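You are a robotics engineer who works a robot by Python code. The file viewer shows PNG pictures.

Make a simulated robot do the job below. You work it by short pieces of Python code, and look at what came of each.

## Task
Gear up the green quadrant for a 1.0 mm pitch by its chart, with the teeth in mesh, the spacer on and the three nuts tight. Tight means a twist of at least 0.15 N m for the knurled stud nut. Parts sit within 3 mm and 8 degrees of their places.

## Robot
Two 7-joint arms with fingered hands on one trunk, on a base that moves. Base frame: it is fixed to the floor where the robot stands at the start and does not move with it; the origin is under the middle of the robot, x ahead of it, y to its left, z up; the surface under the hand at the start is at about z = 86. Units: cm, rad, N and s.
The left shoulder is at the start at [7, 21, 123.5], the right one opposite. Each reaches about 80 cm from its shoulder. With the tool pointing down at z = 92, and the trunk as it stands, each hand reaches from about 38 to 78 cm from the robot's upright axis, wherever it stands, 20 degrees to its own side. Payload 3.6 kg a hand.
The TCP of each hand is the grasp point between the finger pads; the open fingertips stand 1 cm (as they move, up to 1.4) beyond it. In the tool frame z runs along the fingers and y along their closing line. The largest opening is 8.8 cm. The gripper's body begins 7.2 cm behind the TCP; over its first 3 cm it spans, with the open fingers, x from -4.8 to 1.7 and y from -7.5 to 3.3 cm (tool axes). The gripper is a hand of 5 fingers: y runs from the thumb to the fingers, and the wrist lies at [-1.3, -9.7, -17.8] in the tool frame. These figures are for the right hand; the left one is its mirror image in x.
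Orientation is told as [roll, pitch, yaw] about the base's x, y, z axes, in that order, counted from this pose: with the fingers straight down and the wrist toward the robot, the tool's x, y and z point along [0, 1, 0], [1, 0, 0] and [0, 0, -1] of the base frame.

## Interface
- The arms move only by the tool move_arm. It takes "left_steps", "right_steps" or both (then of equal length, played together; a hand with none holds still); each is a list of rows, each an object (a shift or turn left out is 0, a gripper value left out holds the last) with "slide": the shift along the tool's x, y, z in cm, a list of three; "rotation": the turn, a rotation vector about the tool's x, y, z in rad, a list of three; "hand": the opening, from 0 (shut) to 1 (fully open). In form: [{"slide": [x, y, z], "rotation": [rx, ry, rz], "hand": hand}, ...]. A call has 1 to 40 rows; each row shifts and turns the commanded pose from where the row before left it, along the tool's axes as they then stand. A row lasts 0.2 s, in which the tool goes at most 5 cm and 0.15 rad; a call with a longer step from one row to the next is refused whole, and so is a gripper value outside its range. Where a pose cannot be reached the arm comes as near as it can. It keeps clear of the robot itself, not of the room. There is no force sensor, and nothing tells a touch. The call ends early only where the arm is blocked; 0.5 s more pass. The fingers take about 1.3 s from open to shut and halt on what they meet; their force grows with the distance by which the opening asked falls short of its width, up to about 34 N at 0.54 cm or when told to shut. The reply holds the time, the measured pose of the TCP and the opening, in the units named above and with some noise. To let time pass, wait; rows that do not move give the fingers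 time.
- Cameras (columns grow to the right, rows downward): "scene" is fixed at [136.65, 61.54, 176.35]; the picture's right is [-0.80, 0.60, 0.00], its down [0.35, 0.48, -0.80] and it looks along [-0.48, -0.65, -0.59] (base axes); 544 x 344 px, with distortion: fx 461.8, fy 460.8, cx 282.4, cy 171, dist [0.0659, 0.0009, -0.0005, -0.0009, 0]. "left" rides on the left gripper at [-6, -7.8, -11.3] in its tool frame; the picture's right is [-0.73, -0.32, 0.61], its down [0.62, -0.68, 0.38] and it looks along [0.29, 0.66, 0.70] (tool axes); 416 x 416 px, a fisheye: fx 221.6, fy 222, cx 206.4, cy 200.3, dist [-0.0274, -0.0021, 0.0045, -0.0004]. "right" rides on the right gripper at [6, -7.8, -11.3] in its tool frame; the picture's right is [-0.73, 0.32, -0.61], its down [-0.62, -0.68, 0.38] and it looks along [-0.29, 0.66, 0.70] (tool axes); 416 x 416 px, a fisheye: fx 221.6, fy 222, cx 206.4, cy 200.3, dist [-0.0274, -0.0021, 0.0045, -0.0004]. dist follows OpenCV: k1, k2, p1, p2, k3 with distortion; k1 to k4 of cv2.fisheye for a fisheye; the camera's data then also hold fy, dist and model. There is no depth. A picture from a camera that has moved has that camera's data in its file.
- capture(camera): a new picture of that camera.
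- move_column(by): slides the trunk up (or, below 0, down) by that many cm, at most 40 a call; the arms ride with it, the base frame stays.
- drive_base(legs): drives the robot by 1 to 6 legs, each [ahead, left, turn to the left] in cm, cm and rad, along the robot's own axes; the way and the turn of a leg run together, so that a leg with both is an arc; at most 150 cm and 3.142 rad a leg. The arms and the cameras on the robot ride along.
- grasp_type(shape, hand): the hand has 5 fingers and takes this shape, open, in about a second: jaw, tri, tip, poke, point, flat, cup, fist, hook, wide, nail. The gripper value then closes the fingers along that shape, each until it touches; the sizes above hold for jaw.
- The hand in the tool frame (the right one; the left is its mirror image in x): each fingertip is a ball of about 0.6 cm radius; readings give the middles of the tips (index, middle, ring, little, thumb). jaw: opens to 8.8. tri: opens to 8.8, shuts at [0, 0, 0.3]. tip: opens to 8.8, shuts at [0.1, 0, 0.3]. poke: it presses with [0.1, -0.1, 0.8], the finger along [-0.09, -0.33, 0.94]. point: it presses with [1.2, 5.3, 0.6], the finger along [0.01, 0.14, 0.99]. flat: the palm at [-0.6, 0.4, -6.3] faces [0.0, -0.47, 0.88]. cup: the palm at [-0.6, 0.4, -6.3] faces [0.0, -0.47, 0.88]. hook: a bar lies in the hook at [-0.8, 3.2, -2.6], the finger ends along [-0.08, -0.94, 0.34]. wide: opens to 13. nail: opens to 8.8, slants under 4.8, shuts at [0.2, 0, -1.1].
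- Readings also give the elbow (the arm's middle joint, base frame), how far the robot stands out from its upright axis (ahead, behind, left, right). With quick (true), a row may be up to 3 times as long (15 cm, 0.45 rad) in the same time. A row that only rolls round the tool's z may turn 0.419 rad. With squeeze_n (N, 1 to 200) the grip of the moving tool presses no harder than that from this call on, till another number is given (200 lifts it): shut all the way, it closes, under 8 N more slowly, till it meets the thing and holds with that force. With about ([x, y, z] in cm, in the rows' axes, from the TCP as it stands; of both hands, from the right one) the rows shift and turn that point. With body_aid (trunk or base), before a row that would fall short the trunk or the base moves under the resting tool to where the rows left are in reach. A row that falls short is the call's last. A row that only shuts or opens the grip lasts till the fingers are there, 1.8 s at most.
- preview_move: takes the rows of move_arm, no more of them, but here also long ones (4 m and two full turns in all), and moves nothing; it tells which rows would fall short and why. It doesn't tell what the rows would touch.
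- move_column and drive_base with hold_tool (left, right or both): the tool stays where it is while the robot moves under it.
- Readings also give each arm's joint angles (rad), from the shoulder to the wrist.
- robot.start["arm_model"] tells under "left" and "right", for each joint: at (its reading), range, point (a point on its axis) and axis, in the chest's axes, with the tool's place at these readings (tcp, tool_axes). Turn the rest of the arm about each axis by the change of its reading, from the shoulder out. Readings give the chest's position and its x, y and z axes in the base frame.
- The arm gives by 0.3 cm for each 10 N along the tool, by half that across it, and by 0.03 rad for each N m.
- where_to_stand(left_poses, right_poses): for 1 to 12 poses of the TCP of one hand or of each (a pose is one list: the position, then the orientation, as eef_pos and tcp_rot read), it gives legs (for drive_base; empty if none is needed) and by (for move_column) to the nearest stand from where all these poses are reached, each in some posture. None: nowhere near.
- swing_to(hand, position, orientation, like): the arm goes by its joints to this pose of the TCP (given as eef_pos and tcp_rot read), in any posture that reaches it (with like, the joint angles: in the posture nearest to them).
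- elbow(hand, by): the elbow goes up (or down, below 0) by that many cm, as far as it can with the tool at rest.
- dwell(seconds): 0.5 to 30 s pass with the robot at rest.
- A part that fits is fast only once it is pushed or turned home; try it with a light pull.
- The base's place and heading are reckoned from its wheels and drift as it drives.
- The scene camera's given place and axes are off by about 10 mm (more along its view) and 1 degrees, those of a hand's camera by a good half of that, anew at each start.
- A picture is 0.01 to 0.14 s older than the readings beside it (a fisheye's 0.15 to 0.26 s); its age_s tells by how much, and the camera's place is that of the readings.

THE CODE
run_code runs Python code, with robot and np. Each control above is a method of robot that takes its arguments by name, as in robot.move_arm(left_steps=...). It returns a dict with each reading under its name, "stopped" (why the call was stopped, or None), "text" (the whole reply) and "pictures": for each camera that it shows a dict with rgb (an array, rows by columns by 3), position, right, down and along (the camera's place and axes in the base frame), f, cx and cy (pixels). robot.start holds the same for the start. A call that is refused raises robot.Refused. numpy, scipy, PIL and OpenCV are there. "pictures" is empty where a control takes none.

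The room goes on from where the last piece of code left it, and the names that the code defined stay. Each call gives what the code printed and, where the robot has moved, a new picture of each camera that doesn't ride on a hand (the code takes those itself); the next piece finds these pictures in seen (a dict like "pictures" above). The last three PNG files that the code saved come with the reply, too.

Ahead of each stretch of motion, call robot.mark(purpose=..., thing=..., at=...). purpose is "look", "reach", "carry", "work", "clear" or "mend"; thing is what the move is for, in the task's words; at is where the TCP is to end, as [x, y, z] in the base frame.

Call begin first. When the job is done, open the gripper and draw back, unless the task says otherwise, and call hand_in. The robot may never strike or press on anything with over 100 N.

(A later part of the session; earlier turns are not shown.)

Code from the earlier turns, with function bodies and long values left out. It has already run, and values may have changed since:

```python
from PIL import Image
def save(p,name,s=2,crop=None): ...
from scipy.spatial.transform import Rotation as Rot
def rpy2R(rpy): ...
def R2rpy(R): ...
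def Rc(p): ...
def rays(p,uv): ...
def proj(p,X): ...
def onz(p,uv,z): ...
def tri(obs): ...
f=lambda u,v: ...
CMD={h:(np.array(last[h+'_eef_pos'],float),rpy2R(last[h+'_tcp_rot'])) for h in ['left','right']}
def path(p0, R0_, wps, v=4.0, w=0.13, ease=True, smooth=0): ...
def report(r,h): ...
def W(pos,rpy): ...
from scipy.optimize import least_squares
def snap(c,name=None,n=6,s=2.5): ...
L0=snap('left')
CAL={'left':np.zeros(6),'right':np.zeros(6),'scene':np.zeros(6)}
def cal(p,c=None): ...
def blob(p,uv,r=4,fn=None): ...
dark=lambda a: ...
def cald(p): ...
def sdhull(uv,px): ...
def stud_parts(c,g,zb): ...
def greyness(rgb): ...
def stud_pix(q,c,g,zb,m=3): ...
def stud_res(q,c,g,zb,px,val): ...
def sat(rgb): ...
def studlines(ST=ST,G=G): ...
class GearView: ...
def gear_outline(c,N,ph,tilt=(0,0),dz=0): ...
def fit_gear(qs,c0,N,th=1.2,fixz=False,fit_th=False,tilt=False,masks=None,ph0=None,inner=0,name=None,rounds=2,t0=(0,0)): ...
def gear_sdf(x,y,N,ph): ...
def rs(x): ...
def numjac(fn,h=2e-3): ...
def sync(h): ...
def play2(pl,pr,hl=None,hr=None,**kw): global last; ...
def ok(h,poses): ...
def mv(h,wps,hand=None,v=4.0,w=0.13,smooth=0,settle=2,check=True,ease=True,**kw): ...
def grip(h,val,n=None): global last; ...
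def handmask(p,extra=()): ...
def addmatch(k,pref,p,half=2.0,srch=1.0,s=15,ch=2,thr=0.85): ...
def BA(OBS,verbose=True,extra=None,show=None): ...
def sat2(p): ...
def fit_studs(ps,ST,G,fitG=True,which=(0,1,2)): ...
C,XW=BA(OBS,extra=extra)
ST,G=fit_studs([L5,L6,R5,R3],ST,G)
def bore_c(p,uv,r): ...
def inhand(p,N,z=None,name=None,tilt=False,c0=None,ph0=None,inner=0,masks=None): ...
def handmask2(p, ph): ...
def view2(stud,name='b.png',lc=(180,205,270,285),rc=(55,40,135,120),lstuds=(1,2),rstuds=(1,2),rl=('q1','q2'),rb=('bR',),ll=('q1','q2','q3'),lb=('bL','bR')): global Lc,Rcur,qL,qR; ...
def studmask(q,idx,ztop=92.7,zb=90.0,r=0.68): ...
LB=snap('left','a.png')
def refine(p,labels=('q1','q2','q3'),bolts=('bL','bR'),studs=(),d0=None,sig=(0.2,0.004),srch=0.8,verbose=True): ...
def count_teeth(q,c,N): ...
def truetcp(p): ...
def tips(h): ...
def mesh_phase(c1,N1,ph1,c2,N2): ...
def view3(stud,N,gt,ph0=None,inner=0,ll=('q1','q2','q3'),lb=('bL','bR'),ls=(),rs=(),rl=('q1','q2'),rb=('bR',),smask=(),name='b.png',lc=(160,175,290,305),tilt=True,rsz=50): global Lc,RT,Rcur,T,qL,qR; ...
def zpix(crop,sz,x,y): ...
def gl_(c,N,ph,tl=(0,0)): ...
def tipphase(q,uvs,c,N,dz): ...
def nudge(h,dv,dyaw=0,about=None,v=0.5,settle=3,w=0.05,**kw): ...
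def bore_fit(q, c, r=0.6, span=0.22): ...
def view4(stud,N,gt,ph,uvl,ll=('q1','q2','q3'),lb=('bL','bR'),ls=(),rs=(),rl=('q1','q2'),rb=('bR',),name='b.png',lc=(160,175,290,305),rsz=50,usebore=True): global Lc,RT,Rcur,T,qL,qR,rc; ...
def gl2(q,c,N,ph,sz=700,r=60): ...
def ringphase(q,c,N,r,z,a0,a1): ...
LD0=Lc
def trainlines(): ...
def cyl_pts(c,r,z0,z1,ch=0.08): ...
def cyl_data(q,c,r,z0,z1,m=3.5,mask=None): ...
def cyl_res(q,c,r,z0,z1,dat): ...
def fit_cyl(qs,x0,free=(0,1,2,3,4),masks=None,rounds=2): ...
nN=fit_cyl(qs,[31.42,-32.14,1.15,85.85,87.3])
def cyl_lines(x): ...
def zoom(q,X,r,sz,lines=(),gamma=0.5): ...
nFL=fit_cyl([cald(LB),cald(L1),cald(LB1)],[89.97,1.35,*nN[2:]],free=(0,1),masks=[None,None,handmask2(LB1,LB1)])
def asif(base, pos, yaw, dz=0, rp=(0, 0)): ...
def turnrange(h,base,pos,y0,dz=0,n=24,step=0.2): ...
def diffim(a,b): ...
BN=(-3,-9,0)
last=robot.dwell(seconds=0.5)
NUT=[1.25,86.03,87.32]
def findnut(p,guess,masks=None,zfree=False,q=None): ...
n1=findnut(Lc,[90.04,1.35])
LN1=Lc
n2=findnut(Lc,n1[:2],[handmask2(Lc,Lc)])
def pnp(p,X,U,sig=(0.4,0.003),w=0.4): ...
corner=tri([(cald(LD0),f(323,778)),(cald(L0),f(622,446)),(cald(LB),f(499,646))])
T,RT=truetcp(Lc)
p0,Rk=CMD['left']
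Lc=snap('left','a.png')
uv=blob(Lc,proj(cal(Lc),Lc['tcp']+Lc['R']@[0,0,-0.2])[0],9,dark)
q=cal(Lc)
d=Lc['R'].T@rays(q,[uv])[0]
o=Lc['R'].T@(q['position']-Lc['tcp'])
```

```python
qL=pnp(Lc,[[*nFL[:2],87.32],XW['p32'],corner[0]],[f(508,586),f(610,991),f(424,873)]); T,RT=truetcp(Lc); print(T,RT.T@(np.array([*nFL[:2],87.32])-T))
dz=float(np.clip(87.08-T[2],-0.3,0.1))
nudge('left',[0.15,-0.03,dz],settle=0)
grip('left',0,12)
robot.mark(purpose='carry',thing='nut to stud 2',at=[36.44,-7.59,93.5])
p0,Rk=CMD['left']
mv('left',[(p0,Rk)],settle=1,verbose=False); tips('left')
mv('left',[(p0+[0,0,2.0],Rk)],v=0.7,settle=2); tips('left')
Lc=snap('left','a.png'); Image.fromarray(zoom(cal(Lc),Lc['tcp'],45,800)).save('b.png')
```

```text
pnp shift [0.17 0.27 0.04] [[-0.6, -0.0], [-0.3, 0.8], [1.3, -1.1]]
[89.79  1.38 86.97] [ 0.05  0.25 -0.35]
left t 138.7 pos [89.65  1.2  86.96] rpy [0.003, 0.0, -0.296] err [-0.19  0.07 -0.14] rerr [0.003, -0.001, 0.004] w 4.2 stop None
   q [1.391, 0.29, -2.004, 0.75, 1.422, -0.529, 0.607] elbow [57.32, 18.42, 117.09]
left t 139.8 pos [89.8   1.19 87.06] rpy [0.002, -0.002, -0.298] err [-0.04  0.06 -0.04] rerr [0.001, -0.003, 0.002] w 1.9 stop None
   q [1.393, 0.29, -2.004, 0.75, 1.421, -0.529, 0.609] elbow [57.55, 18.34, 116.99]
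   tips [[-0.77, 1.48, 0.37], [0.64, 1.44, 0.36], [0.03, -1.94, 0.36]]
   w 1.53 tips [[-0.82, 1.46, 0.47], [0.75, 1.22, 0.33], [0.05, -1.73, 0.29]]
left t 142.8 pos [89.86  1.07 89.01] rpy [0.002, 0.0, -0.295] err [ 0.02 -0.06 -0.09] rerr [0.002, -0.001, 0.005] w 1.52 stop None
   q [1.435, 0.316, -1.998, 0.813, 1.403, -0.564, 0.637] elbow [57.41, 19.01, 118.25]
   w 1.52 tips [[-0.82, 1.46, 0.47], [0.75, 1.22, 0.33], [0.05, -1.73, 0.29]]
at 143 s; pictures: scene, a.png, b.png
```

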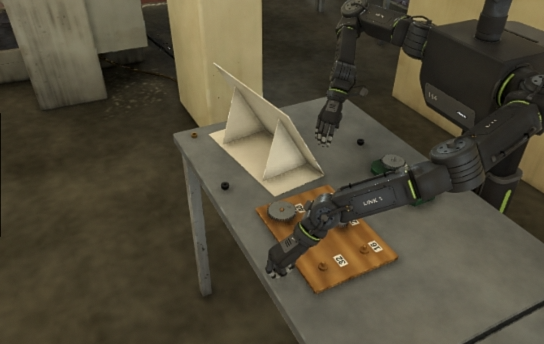

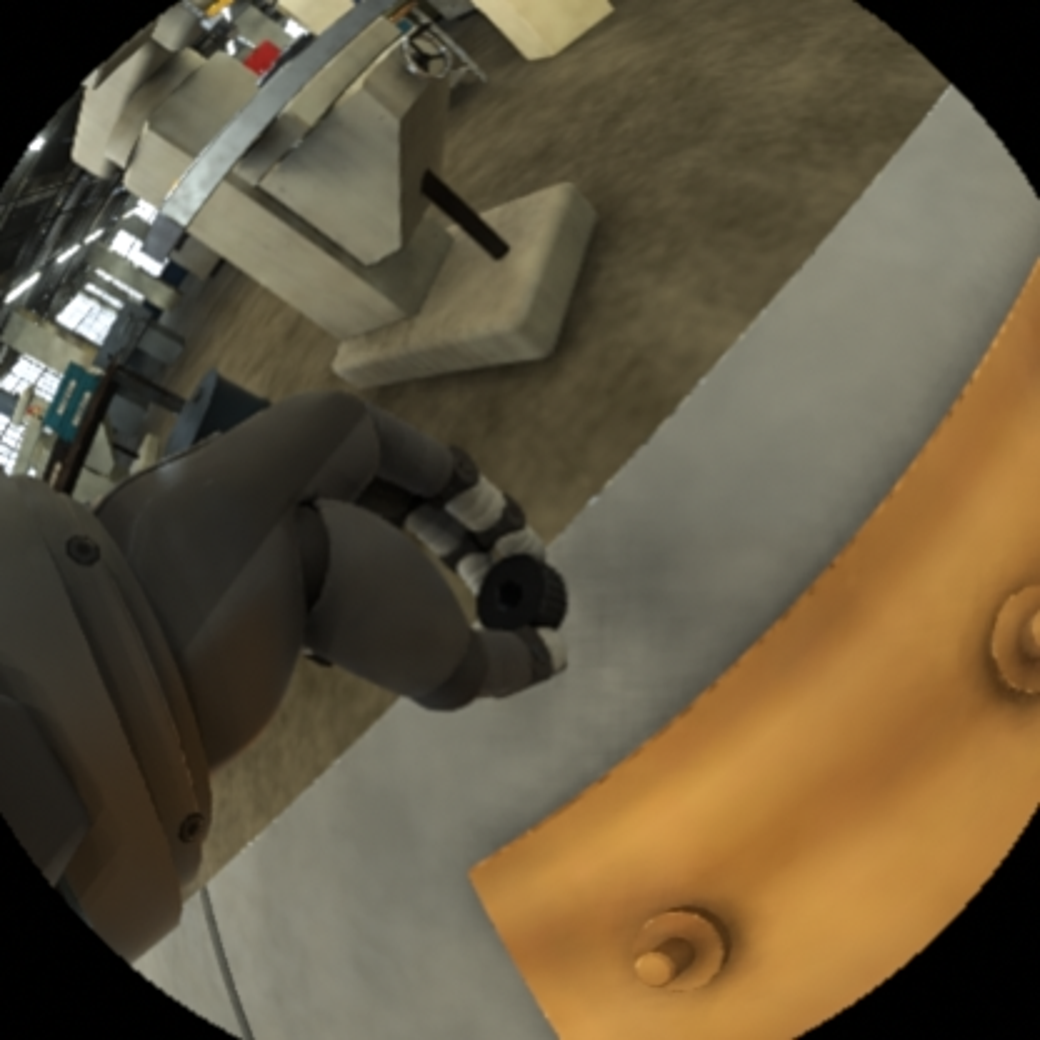

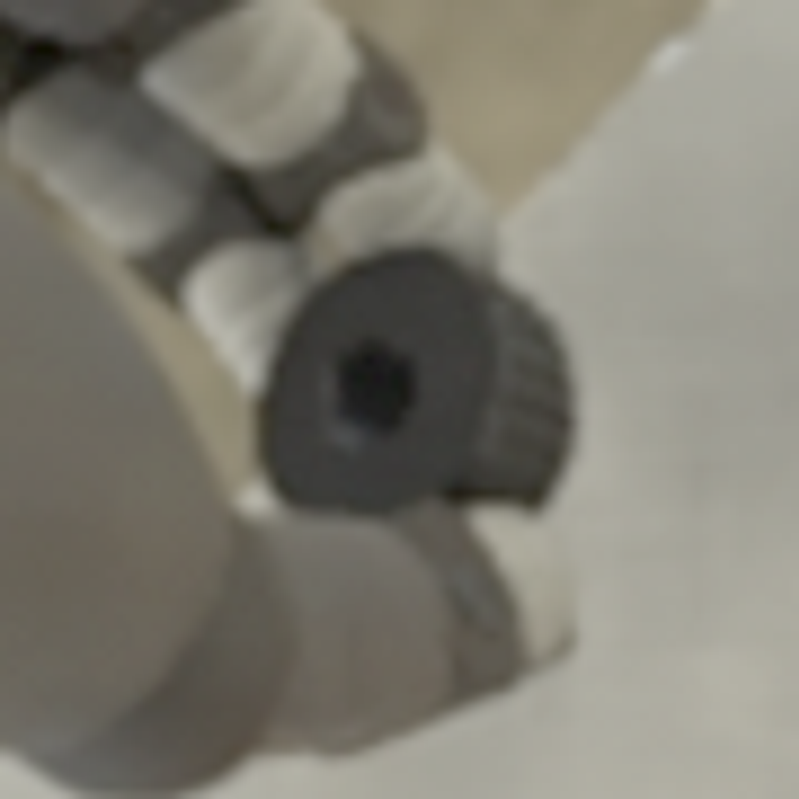

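```python
def leg_to(b):
    cx,cy,ch=last['robot x, y, heading']; dh=(b[2]-ch+np.pi)%(2*np.pi)-np.pi
    v=Rot.from_euler('z',-(ch+dh/2)).apply([b[0]-cx,b[1]-cy,0]); k=1 if abs(dh)<1e-3 else (dh/2)/np.sin(dh/2)
    return [round(float(v[0]*k),1),round(float(v[1]*k),1),round(float(dh),3)]
sync('left')
mv('left',[W([88.5,1.3,93],[0,0,-0.3]),asif(BN,[50,2,96],-0.1)],v=3.5,smooth=0.7,settle=0)
lg=leg_to(BN); print(lg)
last=robot.drive_base(legs=[lg]); print(last['stopped'],last['robot x, y, heading'],last['clock'])
robot.mark(purpose='reach',thing='near nut (for stud 3)',at=[31.48,-32.17,87.05])
last=robot.grasp_type(shape='tri',hand='right'); sync('left');sync('right'); report(last,'left'); report(last,'right'); tips('left')
Lc=snap('left','a.png'); Rn=snap('right','b.png')
```

```text
left t 145.1 pos [70.72 -0.52 95.77] rpy [-0.001, -0.004, -0.285] err [-0.18  0.21 -0.23] rerr [-0.002, -0.004, -0.003] w 1.52 stop None
   q [1.756, 0.644, -2.122, 1.962, 0.798, -0.972, 1.571] elbow [55.75, 29.24, 126.74]
[-19.1, -8.8, 0.182]
None [-3.17, -8.7, 0.013] 147.2
left t 148.1 pos [49.7   2.48 95.75] rpy [-0.002, -0.001, -0.096] err [0. 0. 0.] rerr [0.0, 0.0, 0.0] w 1.53 stop None
   q [1.758, 0.644, -2.122, 1.96, 0.806, -0.972, 1.566] elbow [29.57, 28.74, 126.79]
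right t 148.1 pos [ 31.69 -31.81  95.05] rpy [-0.004, -0.001, 0.711] err [0. 0. 0.] rerr [0.0, 0.0, 0.0] w 8.61 stop None
   q [1.803, 1.559, -2.267, 2.475, -2.206, 0.675, -2.726] elbow [7.3, -60.79, 122.27]
   w 1.53 tips [[-0.67, 1.34, 0.47], [0.67, 1.21, 0.31], [-0.11, -1.73, 0.28]]
at 148 s; pictures: scene, a.png, b.png
```

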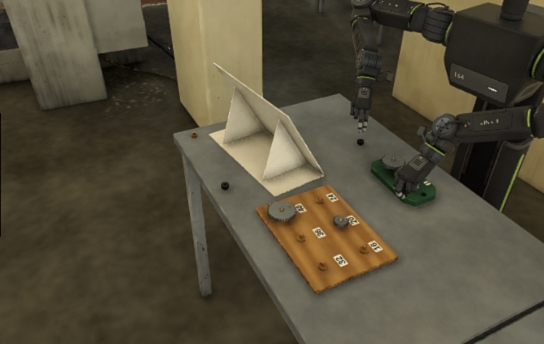

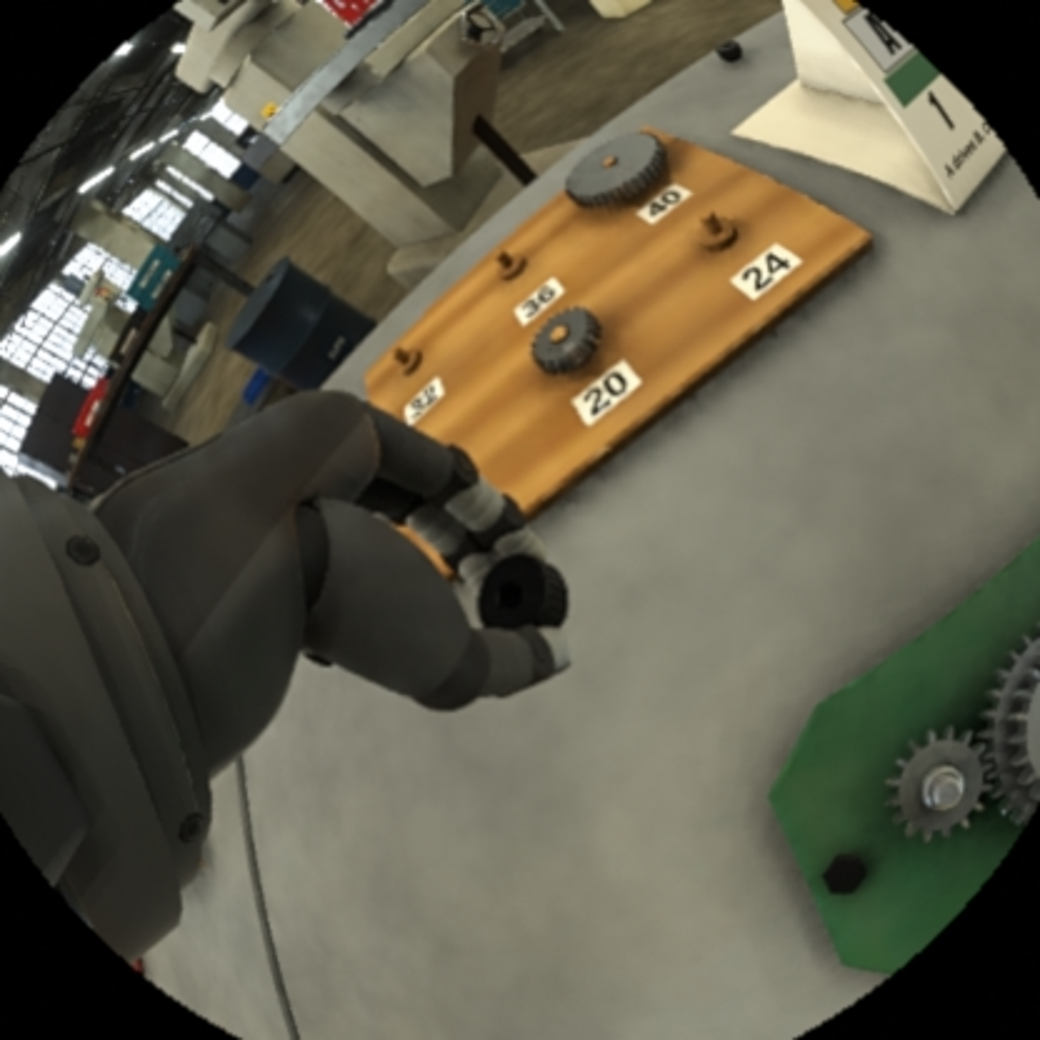

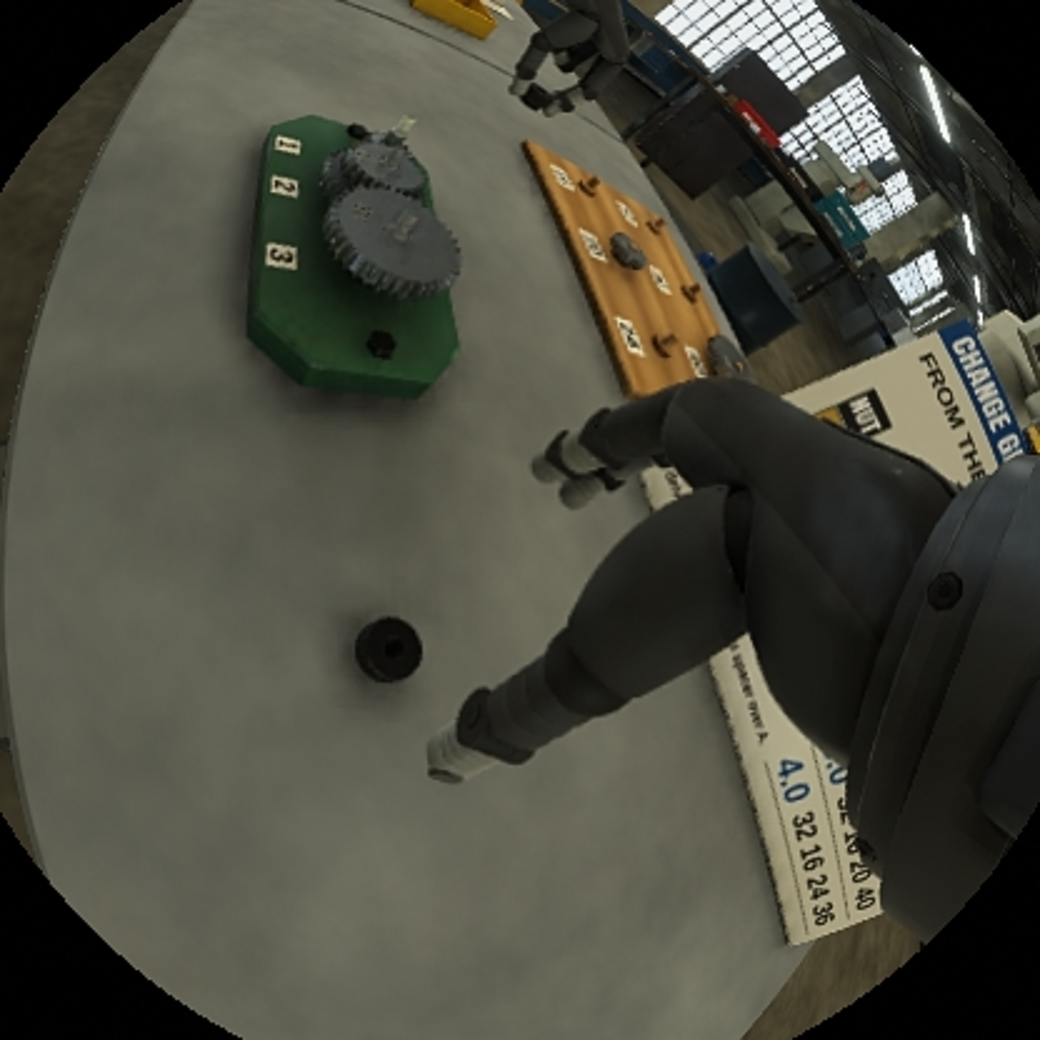

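```python
qL=refine(Lc,labels=('l20','l24','l36','l40'),bolts=('bL',),sig=(0.6,0.008),srch=1.5); print(truetcp(Lc)[0]-Lc['tcp'])
qR=refine(Rn,labels=('q1','q2','q3','l24'),bolts=('bR',),sig=(0.6,0.008),srch=1.2); Rcur=Rn; T,RT=truetcp(Rn); print(T-Rn['tcp'],R2rpy(RT))
n1=findnut(Rn,nN[:2],q=qR); print(n1)
dv=np.array([n1[0],n1[1],89.4])-T; p0,Rk=CMD['right']
mv('right',[(p0+dv,rpy2R([0,0,0.7]))],hand=0.48,v=2)
Rn=snap('right','a.png'); qR=refine(Rn,labels=('q1','q2','q3','l24'),bolts=('bR',),sig=(0.3,0.005),d0=Rcur['d']); Rcur=Rn; T,RT=truetcp(Rn)
n2=findnut(Rn,n1[:2],[handmask2(Rn,Rn)],q=qR); print(n2,T,RT.T@(np.array([*n2[:2],87.32])-T))
```

```text
refine left ['l20', 'l24', 'l40', 'bL'] shift(world) [ 0.06  0.28 -0.26] [-5.4 -5.2 -6.2] res [[-0.0, 0.1], [0.3, -0.1], [-0.2, 0.0], [-0.2, -0.1]]
[ 0.15  0.16 -0.25]
refine right ['q1', 'q2', 'q3', 'bR'] shift(world) [ 0.06 -0.06  0.02] [ 1.9  4.4 -2.8] res [[-0.0, -0.0], [0.0, 0.0], [0.0, -0.1], [-0.2, 0.4]]
[ 0.02 -0.07 -0.03] [0.   0.   0.71]
[ 31.5  -32.12   1.25  86.03  87.32]
right t 150.3 pos [ 31.52 -32.18  89.45] rpy [-0.003, 0.001, 0.706] err [ 0.04 -0.13  0.02] rerr [-0.003, -0.001, 0.006] w 4.21 stop None
   q [1.648, 1.468, -2.321, 2.382, -2.496, 0.538, -2.519] elbow [9.85, -59.99, 121.42]
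refine right ['q1', 'q2', 'q3', 'bR'] shift(world) [-0.    0.03 -0.05] [ 0.6  2.3 -1.8] res [[-0.0, -0.0], [-0.0, 0.1], [0.0, -0.1], [-0.2, 0.4]]
[ 31.54 -32.09   1.25  86.03  87.32] [ 31.49 -32.17  89.38] [0.03 0.08 2.06]
at 150 s; pictures: scene, a.png
```

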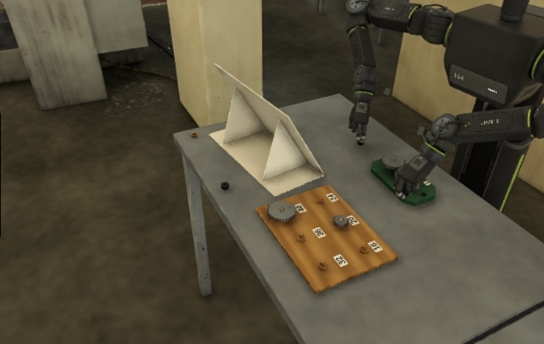

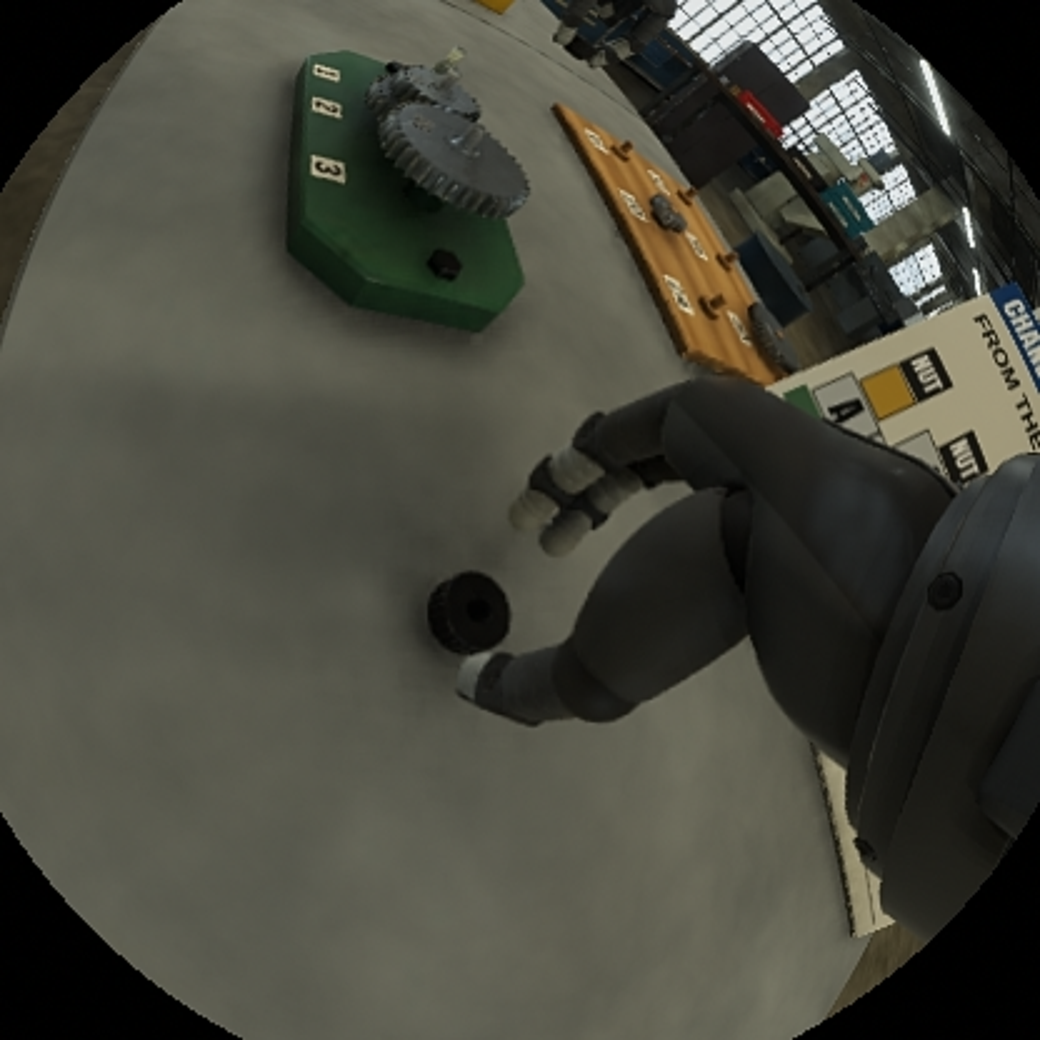

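```python
p0,Rk=CMD['right']
mv('right',[(p0+[0.03,0.05,-2.33],Rk)],v=0.9,settle=0)
grip('right',0,12)
robot.mark(purpose='carry',thing='nut to stud 3',at=[35.62,-13.57,93.5])
p0,Rk=CMD['right']
mv('right',[(p0,Rk)],settle=1,verbose=False); tips('right')
mv('right',[(p0+[0,0,2.0],Rk)],v=0.7,settle=0); tips('right')
Rn=snap('right'); Image.fromarray(zoom(cal(Rn),Rn['tcp'],45,800)).save('b.png')
```

```text
right t 151.5 pos [ 31.84 -32.18  87.27] rpy [-0.003, 0.001, 0.706] err [ 0.33 -0.18  0.17] rerr [-0.003, -0.001, 0.006] w 4.21 stop None
   q [1.461, 1.421, -2.206, 2.323, -2.616, 0.499, -2.428] elbow [11.02, -59.72, 120.57]
right t 153.1 pos [ 31.85 -32.18  87.27] rpy [-0.002, 0.0, 0.704] err [ 0.34 -0.18  0.17] rerr [-0.002, -0.001, 0.004] w 1.78 stop None
   q [1.463, 1.421, -2.208, 2.323, -2.616, 0.499, -2.428] elbow [11.02, -59.72, 120.57]
   tips [[0.64, 1.63, 0.31], [-0.76, 1.06, 0.41], [0.03, -1.79, 0.24]]
   w 1.7 tips [[0.74, 1.57, 0.34], [-0.74, 1.05, 0.35], [0.01, -1.57, 0.25]]
right t 155.2 pos [ 31.52 -32.31  89.17] rpy [-0.002, 0.0, 0.704] err [ 0.01 -0.31  0.07] rerr [-0.002, -0.001, 0.004] w 1.58 stop None
   q [1.515, 1.47, -2.199, 2.37, -2.503, 0.536, -2.527] elbow [9.69, -60.18, 121.0]
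   w 1.58 tips [[0.81, 1.48, 0.32], [-0.74, 1.01, 0.3], [0.01, -1.57, 0.25]]
at 155 s; pictures: scene, b.png
```

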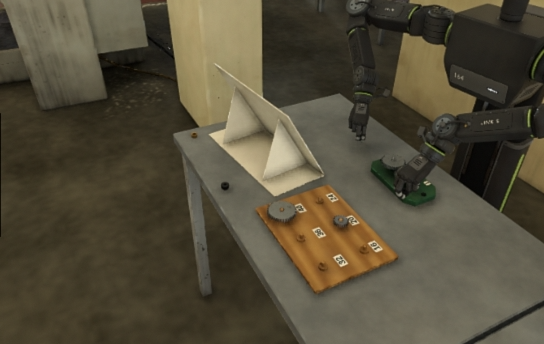

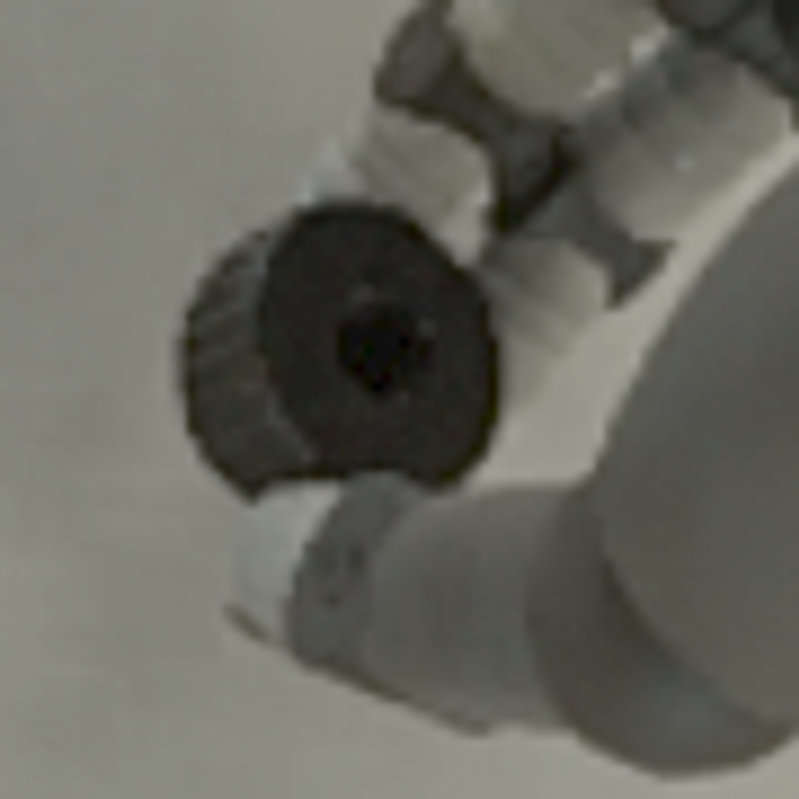

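```python
robot.mark(purpose='carry',thing='nut to stud 2',at=[36.44,-7.59,93.3])
gt=np.array([0.05,-0.1,-0.3]); Rg=rpy2R([0,0,-0.4]); tgt=np.array([ST[1][0],ST[1][1],94.6])-Rg@gt-[0.1,0.1,-0.15]
sync('left');sync('right')
pl=path(*CMD['left'],[(tgt+[2,1.5,1],Rg),(tgt,Rg)],v=3,smooth=0.6); pl+=[pl[-1]]*3
pr=path(*CMD['right'],[W([37,-28.5,94],[0,0,0.75])],v=2.5)
assert ok('left',pl) and ok('right',pr)
play2(pl,pr)
def nutview(h,stud,gt,ll=('q1','q2','q3'),lb=('bL',),ol=('q1','q2','q3'),ob=('bR',),name='b.png',obs=True):
    # h: working hand; the other one watches
    global T,RT,qW,qO,PW,PO
    o='right' if h=='left' else 'left'
    PW=snap(h); qW=refine(PW,labels=ll,bolts=lb); T,RT=truetcp(PW)
    Pn=snap(o,n=8); qO=refine(Pn,labels=ol,bolts=ob,d0=PO.get('d') if PO is not None and PO['name']==o else None); PO=Pn
    c=T+RT@gt
    uv=blob(PW,proj(qW,c)[0],7,dark); uv=blob(PW,uv,7,dark); c=onz(qW,[uv],c[2])[0]
    print('hole px',uv,'top centre',c,'off',c[:2]-ST[stud],'tool',RT.T@(c-T),'tcp',T,'yaw %.3f'%R2rpy(RT)[2]); tips(h)
    x=np.array([c[0],c[1],1.2,c[2]-1.15,c[2]]); ln=cyl_lines(x)+[np.array([[*ST[stud],z] for z in np.linspace(91.2,95.5,6)])]
    Image.fromarray(np.hstack([zoom(qW,c-[0,0,0.8],45,700,ln),zoom(qO,c-[0,0,0.8],32,700,ln)])).save(name)
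    return c
PO=None
c=nutview('left',1,gt)
save(PW,'a.png'); save(PO,'c.png')
```

```text
left t 158.1 pos [36.56 -7.71 94.26] rpy [-0.003, 0.0, -0.398] err [ 0.15  0.07 -0.19] rerr [-0.003, 0.001, 0.002] w 1.52 stop None
   q [1.672, 0.449, -2.084, 2.278, 0.616, -1.173, 1.744] elbow [32.24, 23.61, 124.42]
right t 158.1 pos [ 37.18 -28.58  94.08] rpy [0.003, 0.004, 0.752] err [ 0.18 -0.08  0.08] rerr [-0.001, 0.005, 0.002] w 1.59 stop None
   q [1.592, 1.293, -2.025, 2.306, -2.18, 0.654, -2.634] elbow [15.06, -58.59, 121.81]
refine left ['q1', 'q2', 'q3', 'bL'] shift(world) [ 0.07 -0.04 -0.03] [ 2.1 -2.1 -2.5] res [[0.0, -0.0], [0.0, -0.0], [-0.0, 0.1], [-0.6, -0.1]]
refine right ['q1', 'q2', 'q3', 'bR'] shift(world) [0.01 0.04 0.04] [ 0.1  0.3 -1.3] res [[0.0, -0.0], [0.0, 0.1], [-0.0, -0.1], [0.0, 0.2]]
hole px [203.23 237.38] top centre [36.72 -7.67 94.56] off [ 0.28 -0.08] tool [ 0.1   0.02 -0.3 ] tcp [36.66 -7.75 94.26] yaw -0.401
   w 1.52 tips [[-0.67, 1.34, 0.47], [0.67, 1.21, 0.31], [0.0, -1.72, 0.32]]
at 158 s; pictures: scene, b.png, a.png, c.png
```

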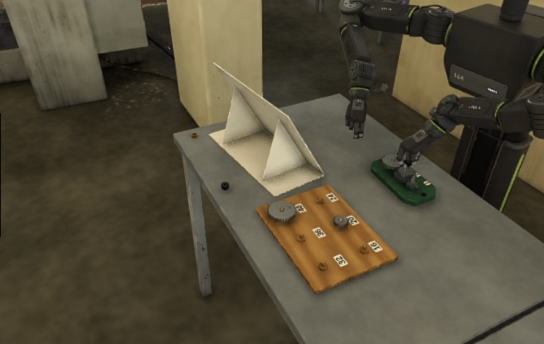

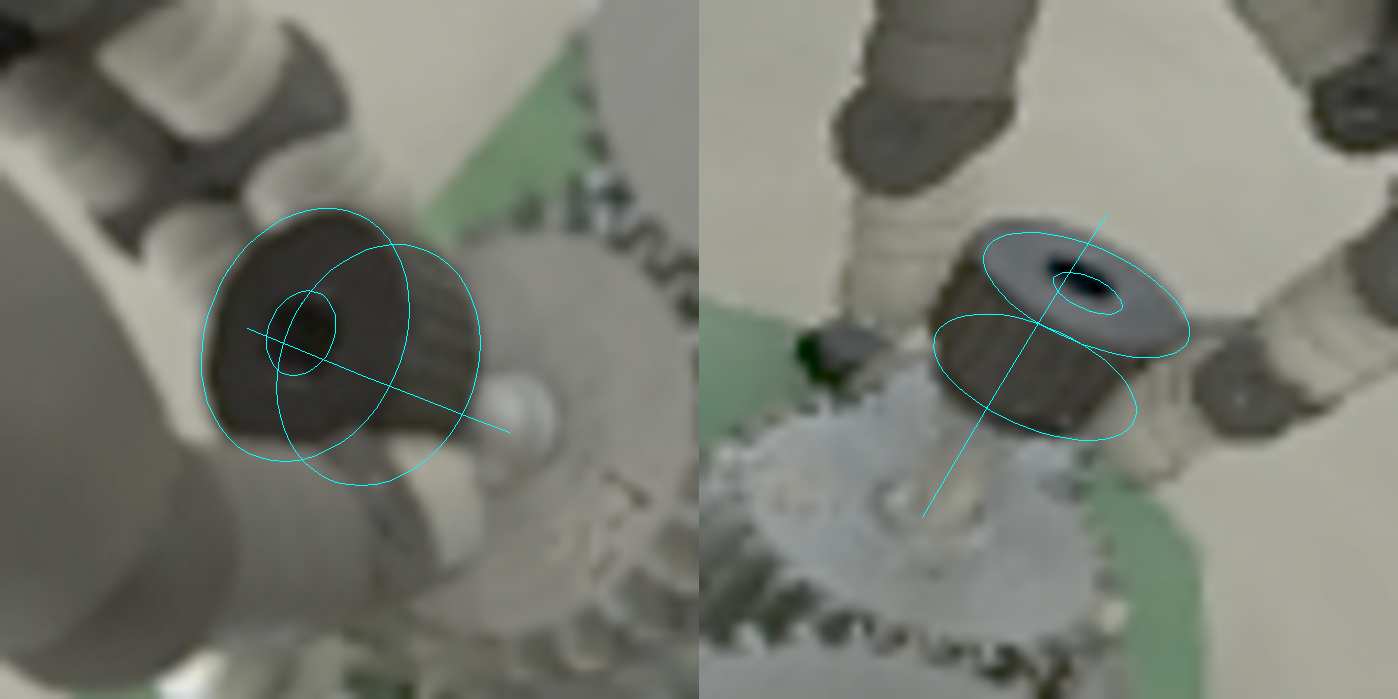

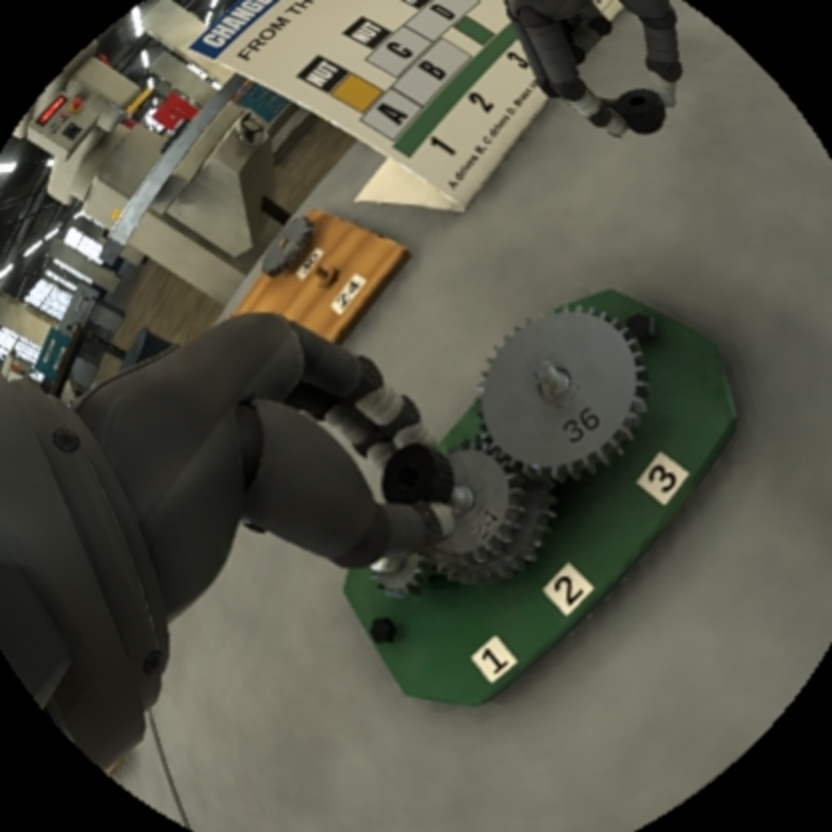

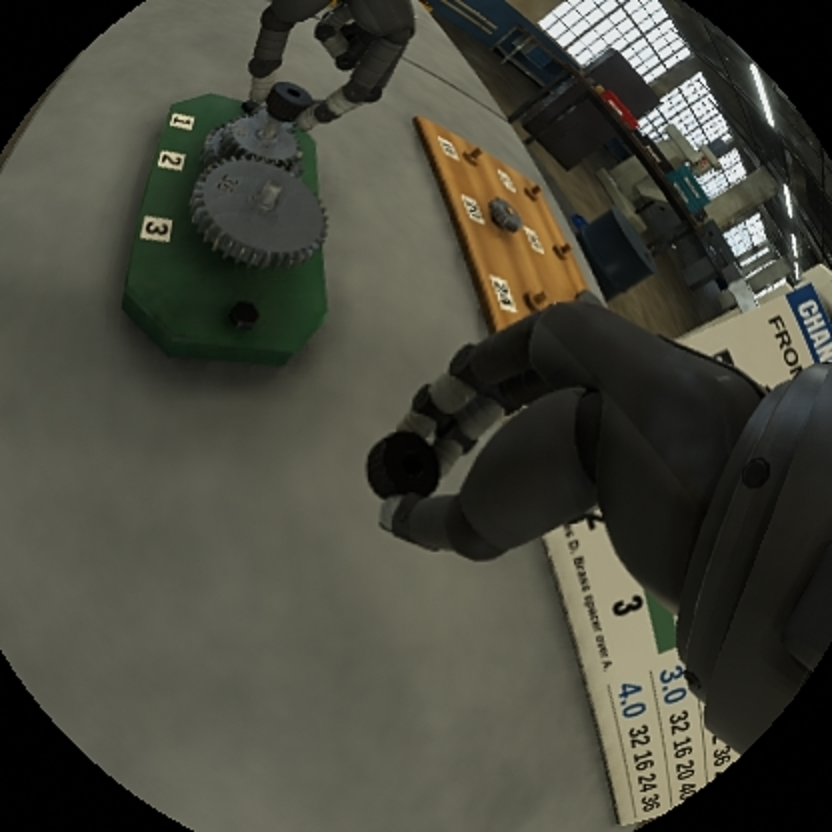

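```python
def zuv(q,X,r,sz,x,y):
    u=np.round(proj(q,X)[0]).astype(int); s=sz/2/r; return np.array([u[0]-r+(x+.5)/s-.5,u[1]-r+(y+.5)/s-.5])
UVN=zuv(qW,c-[0,0,0.8],45,700,305,331)
c2,e=tri([(qW,UVN),(qO,zuv(qO,c-[0,0,0.8],32,700,381,278))]); gt=RT.T@(c2-T); print(c2,e,c2[:2]-ST[1],gt)
off=ST[1]-c2[:2]; dz=(92.5+1.45+0.1)-c2[2]
p0,Rk=CMD['left']
mv('left',[(p0+[off[0],off[1],dz*0.5],Rk),(p0+[off[0],off[1],dz],Rk)],v=0.35,settle=2)
def nutview(h,stud,gt,uvn,ll=('q1','q2','q3'),lb=('bL',),ol=('q1','q2','q3'),ob=('bR',),name='b.png'):
    global T,RT,qW,qO,PW,PO
    o='right' if h=='left' else 'left'
    PW=snap(h); qW=refine(PW,labels=ll,bolts=lb); T,RT=truetcp(PW)
    Pn=snap(o,n=8); qO=refine(Pn,labels=ol,bolts=ob,d0=PO.get('d') if PO is not None and PO['name']==o else None,verbose=False); PO=Pn
    c=onz(qW,[uvn],(T+RT@gt)[2])[0]
    uo=blob(PO,proj(qO,c)[0],4,dark); c2,e=tri([(qW,uvn),(qO,uo)])
    print('top centre',c,'off',c[:2]-ST[stud],'| tri',c2,'off',c2[:2]-ST[stud],e,'tool',RT.T@(c2-T),'tcp',T,'yaw %.3f'%R2rpy(RT)[2]); tips(h)
    x=np.array([c[0],c[1],1.2,c[2]-1.15,c[2]]); ln=cyl_lines(x)+[np.array([[*ST[stud],z] for z in np.linspace(91.2,95.5,6)])]
    Image.fromarray(np.hstack([zoom(qW,c-[0,0,0.8],45,700,ln),zoom(qO,c-[0,0,0.8],32,700,ln)])).save(name)
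    return c
c=nutview('left',1,gt,UVN)
```

```text
[36.51 -7.76 94.76] [array([0.1, 0. ]), array([ 0., -0.])] [ 0.07 -0.16] [-0.06 -0.14 -0.5 ]
left t 159.4 pos [36.3  -7.45 93.69] rpy [-0.003, 0.0, -0.398] err [-0.04  0.17 -0.05] rerr [-0.003, 0.001, 0.002] w 1.52 stop None
   q [1.656, 0.452, -2.093, 2.278, 0.593, -1.173, 1.747] elbow [32.35, 23.93, 124.02]
refine left ['q1', 'q2', 'q3', 'bL'] shift(world) [ 0.1  -0.04  0.05] [ 1.7 -2.1 -1.2] res [[0.0, -0.0], [0.0, -0.0], [0.0, 0.0], [-0.3, 0.3]]
top centre [36.4  -7.61 94.26] off [-0.04 -0.01] | tri [36.41 -7.6  94.23] off [-0.03 -0.01] [array([0.2, 0.1]), array([ 0.1, -0. ])] tool [-0.12  0.03 -0.46] tcp [36.43 -7.48 93.76] yaw -0.399
   w 1.52 tips [[-0.67, 1.34, 0.47], [0.67, 1.21, 0.31], [0.0, -1.72, 0.32]]
at 159 s; pictures: scene, b.png
```

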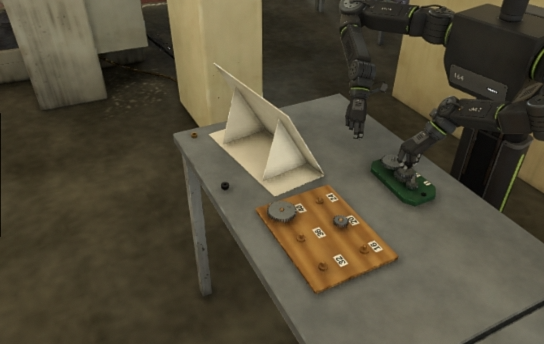

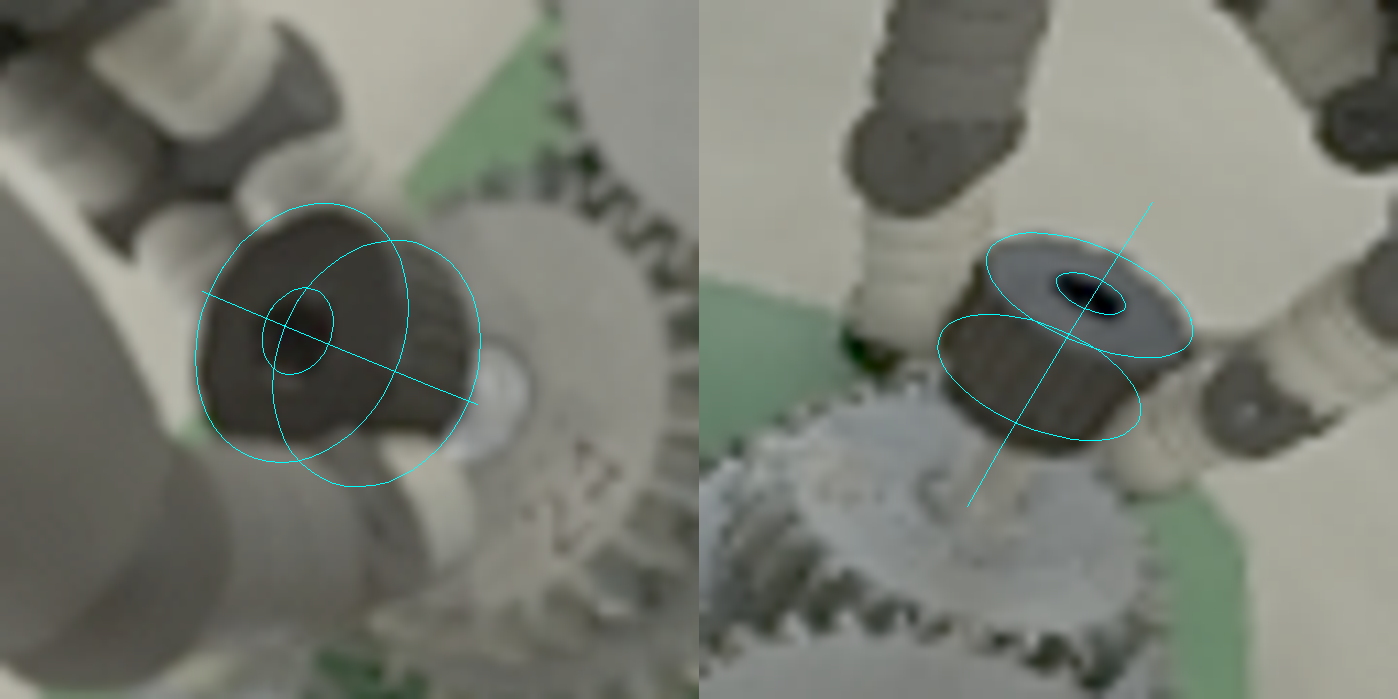

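```python
gt=np.array([-0.08,-0.06,-0.48])
p0,Rk=CMD['left']
mv('left',[(p0+[0.02,0,-0.7],Rk)],v=0.2,settle=2)
c=nutview('left',1,gt,UVN)
```

```text
left t 160.9 pos [36.48 -7.57 93.08] rpy [-0.004, -0.002, -0.396] err [0.12 0.05 0.04] rerr [-0.004, -0.0, 0.004] w 1.53 stop None
   q [1.639, 0.449, -2.1, 2.267, 0.572, -1.173, 1.751] elbow [32.09, 23.68, 123.47]
refine left ['q1', 'q2', 'q3', 'bL'] shift(world) [ 0.09 -0.06  0.01] [ 2.2 -1.6 -2.9] res [[-0.0, -0.0], [0.0, -0.1], [0.0, 0.1], [-0.2, 0.2]]
top centre [36.42 -7.63 93.59] off [-0.02 -0.03] | tri [36.46 -7.61 93.52] off [ 0.02 -0.02] [array([0.2, 0.1]), array([ 0.1, -0.1])] tool [-0.04 -0.13 -0.4 ] tcp [36.6  -7.63 93.11] yaw -0.399
   w 1.53 tips [[-0.66, 1.43, 0.46], [0.67, 1.21, 0.31], [-0.08, -1.74, 0.28]]
at 161 s; pictures: scene, b.png
```

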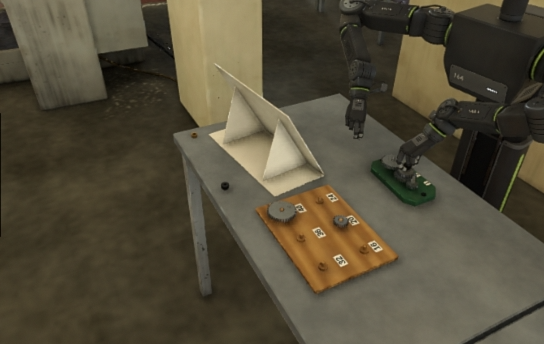

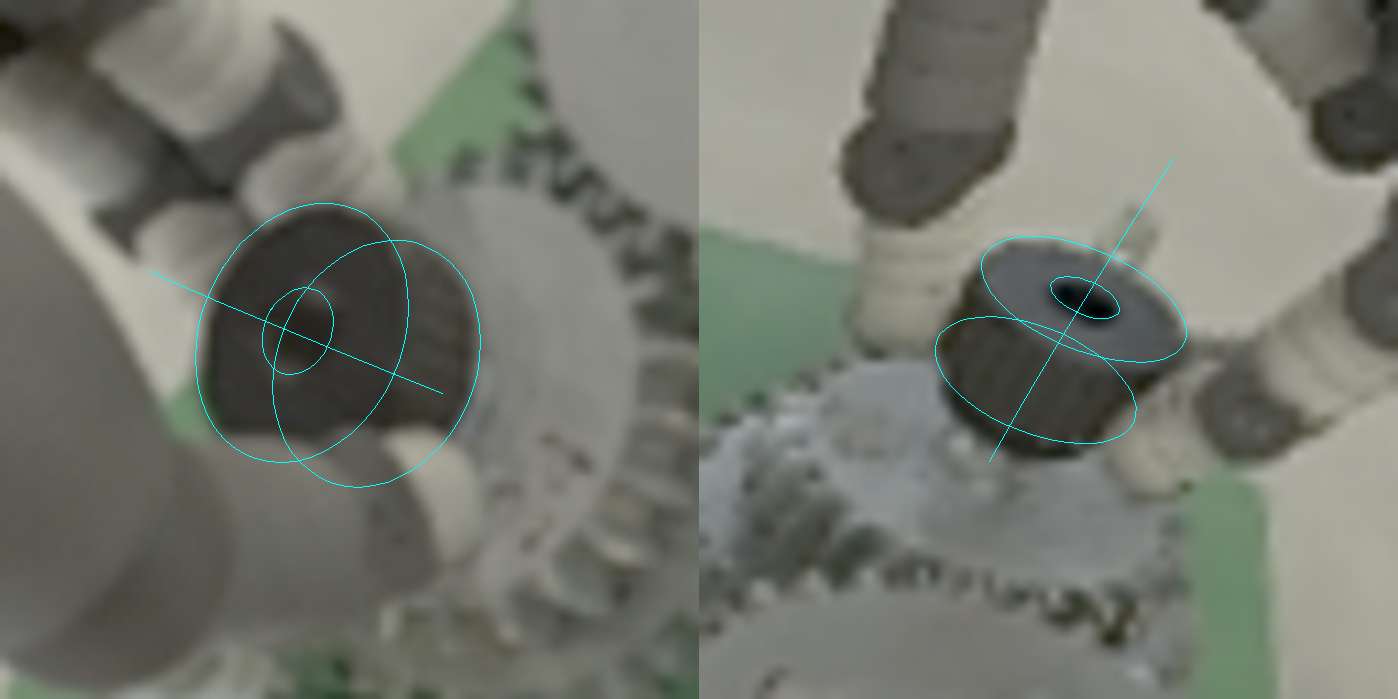

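```python
robot.mark(purpose='work',thing='nut on stud 2',at=[36.44,-7.59,92.3])
p0,Rk=CMD['left']
mv('left',[(p0+[-0.05,0,-0.5],Rk)],v=0.17,settle=2)
c=nutview('left',1,gt,UVN)
```

```text
left t 162.2 pos [36.39 -7.69 92.88] rpy [-0.003, -0.003, -0.396] err [ 0.08 -0.07  0.34] rerr [-0.004, -0.002, 0.004] w 1.59 stop None
   q [1.63, 0.449, -2.101, 2.265, 0.56, -1.176, 1.754] elbow [32.32, 23.29, 123.42]
refine left ['q1', 'q2', 'q3', 'bL'] shift(world) [0.19 0.02 0.02] [ 2.5 -3.  -1. ] res [[0.0, -0.1], [0.0, -0.0], [0.0, 0.0], [-0.4, 0.3]]
top centre [36.35 -7.62 93.41] off [-0.09 -0.03] | tri [36.45 -7.6  93.37] off [ 0.01 -0.01] [array([-0.6, -0.4]), array([-0.4,  0.2])] tool [-0.02 -0.17 -0.44] tcp [36.62 -7.65 92.93] yaw -0.397
   w 1.59 tips [[-0.66, 1.43, 0.46], [0.71, 1.32, 0.3], [-0.15, -1.6, 0.16]]
at 162 s; pictures: scene, b.png
```

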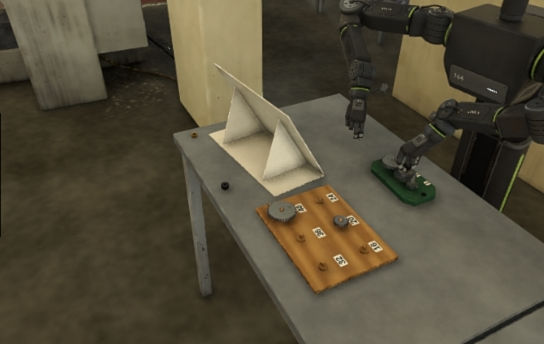

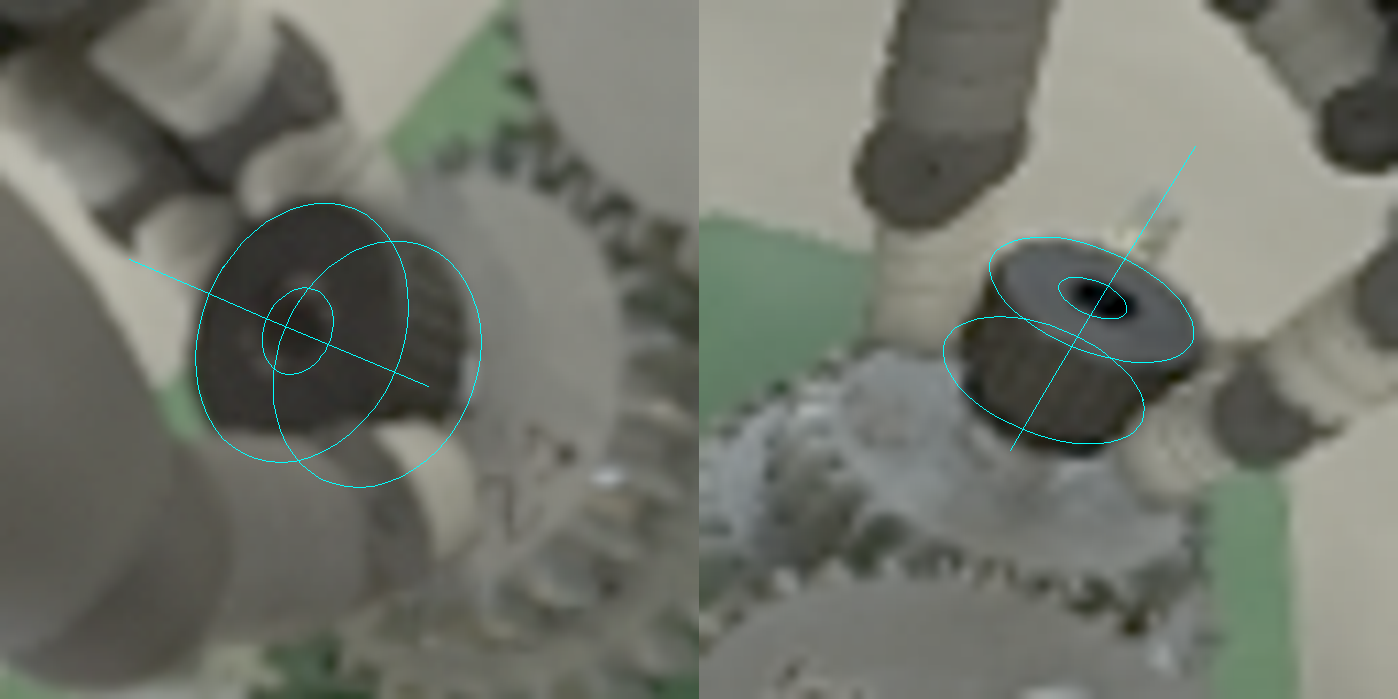

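```python
AB=[-0.02,-0.13,0.0]
def roll_rows(ang,step=0.22):
    n=int(np.ceil(abs(ang)/step))+1; w=np.ones(n); w[0]=w[-1]=0.5; return [{'rotation':[0,0,float(a)]} for a in w/w.sum()*ang]
def roll(h,ang,step=0.22,about=None,pre=(),post=(),test=False,verbose=True,**kw):
    global last
    rows=list(pre)+roll_rows(ang,step)+list(post)
    if about is not None: kw['about']=list(map(float,about))
    if test: return robot.preview_move(**{h+'_steps':rows},**kw)['text'].split('\n')[0]
    last=robot.move_arm(**{h+'_steps':rows},**kw)
    p,R=CMD[h]; a=np.zeros(3) if about is None else np.array(about)
    for r in rows:
        c=p+R@a+R@np.array(r.get('slide',[0,0,0]),float); R=R@Rot.from_rotvec(r.get('rotation',[0,0,0])).as_matrix(); p=c-R@a
    CMD[h]=(p,R)
    if last['stopped']: print('STOPPED',last['text'])
    if verbose: report(last,h); print([l for l in last['text'].split('\n') if 'allow' in l or 'short' in l])
Z=[{'slide':[0,0,0]}]
t=roll('left',3.2,about=AB,pre=[{'slide':[0,0,-0.12]}],test=True); print(t)
if 'every row' in t:
    roll('left',3.2,about=AB,pre=[{'slide':[0,0,-0.12]}],post=Z*2)
    tips('left'); PW=snap('left','a.png'); Pn=snap('right',n=8); qO=refine(Pn,bolts=('bR',),d0=PO['d']); PO=Pn
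    x=np.array([*ST[1],1.2,93.37-1.15,93.37]); Image.fromarray(zoom(qO,[*ST[1],92.6],32,800,cyl_lines(x))).save('b.png')
```

```text
every row is in reach
left t 166.8 pos [36.06 -7.64 92.91] rpy [0.002, -0.003, 2.686] err [ 0.   -0.09  0.25] rerr [-0.0, 0.004, 0.003] w 1.47 stop None
   q [1.794, -0.052, -2.293, 1.428, -0.716, 1.412, 0.6] elbow [33.98, 8.6, 127.78]
["left joints allow a turn about the tool's z of: [4.014, -4.887]"]
   w 1.47 tips [[-0.88, 1.18, 0.3], [0.82, 1.07, 0.28], [-0.11, -1.81, 0.32]]
refine right ['q1', 'q2', 'q3', 'bR'] shift(world) [0.02 0.07 0.  ] [ 0.7  0.5 -1.3] res [[0.0, -0.0], [-0.0, 0.1], [0.0, -0.1], [-0.1, 0.2]]
at 167 s; pictures: scene, a.png, b.png
```

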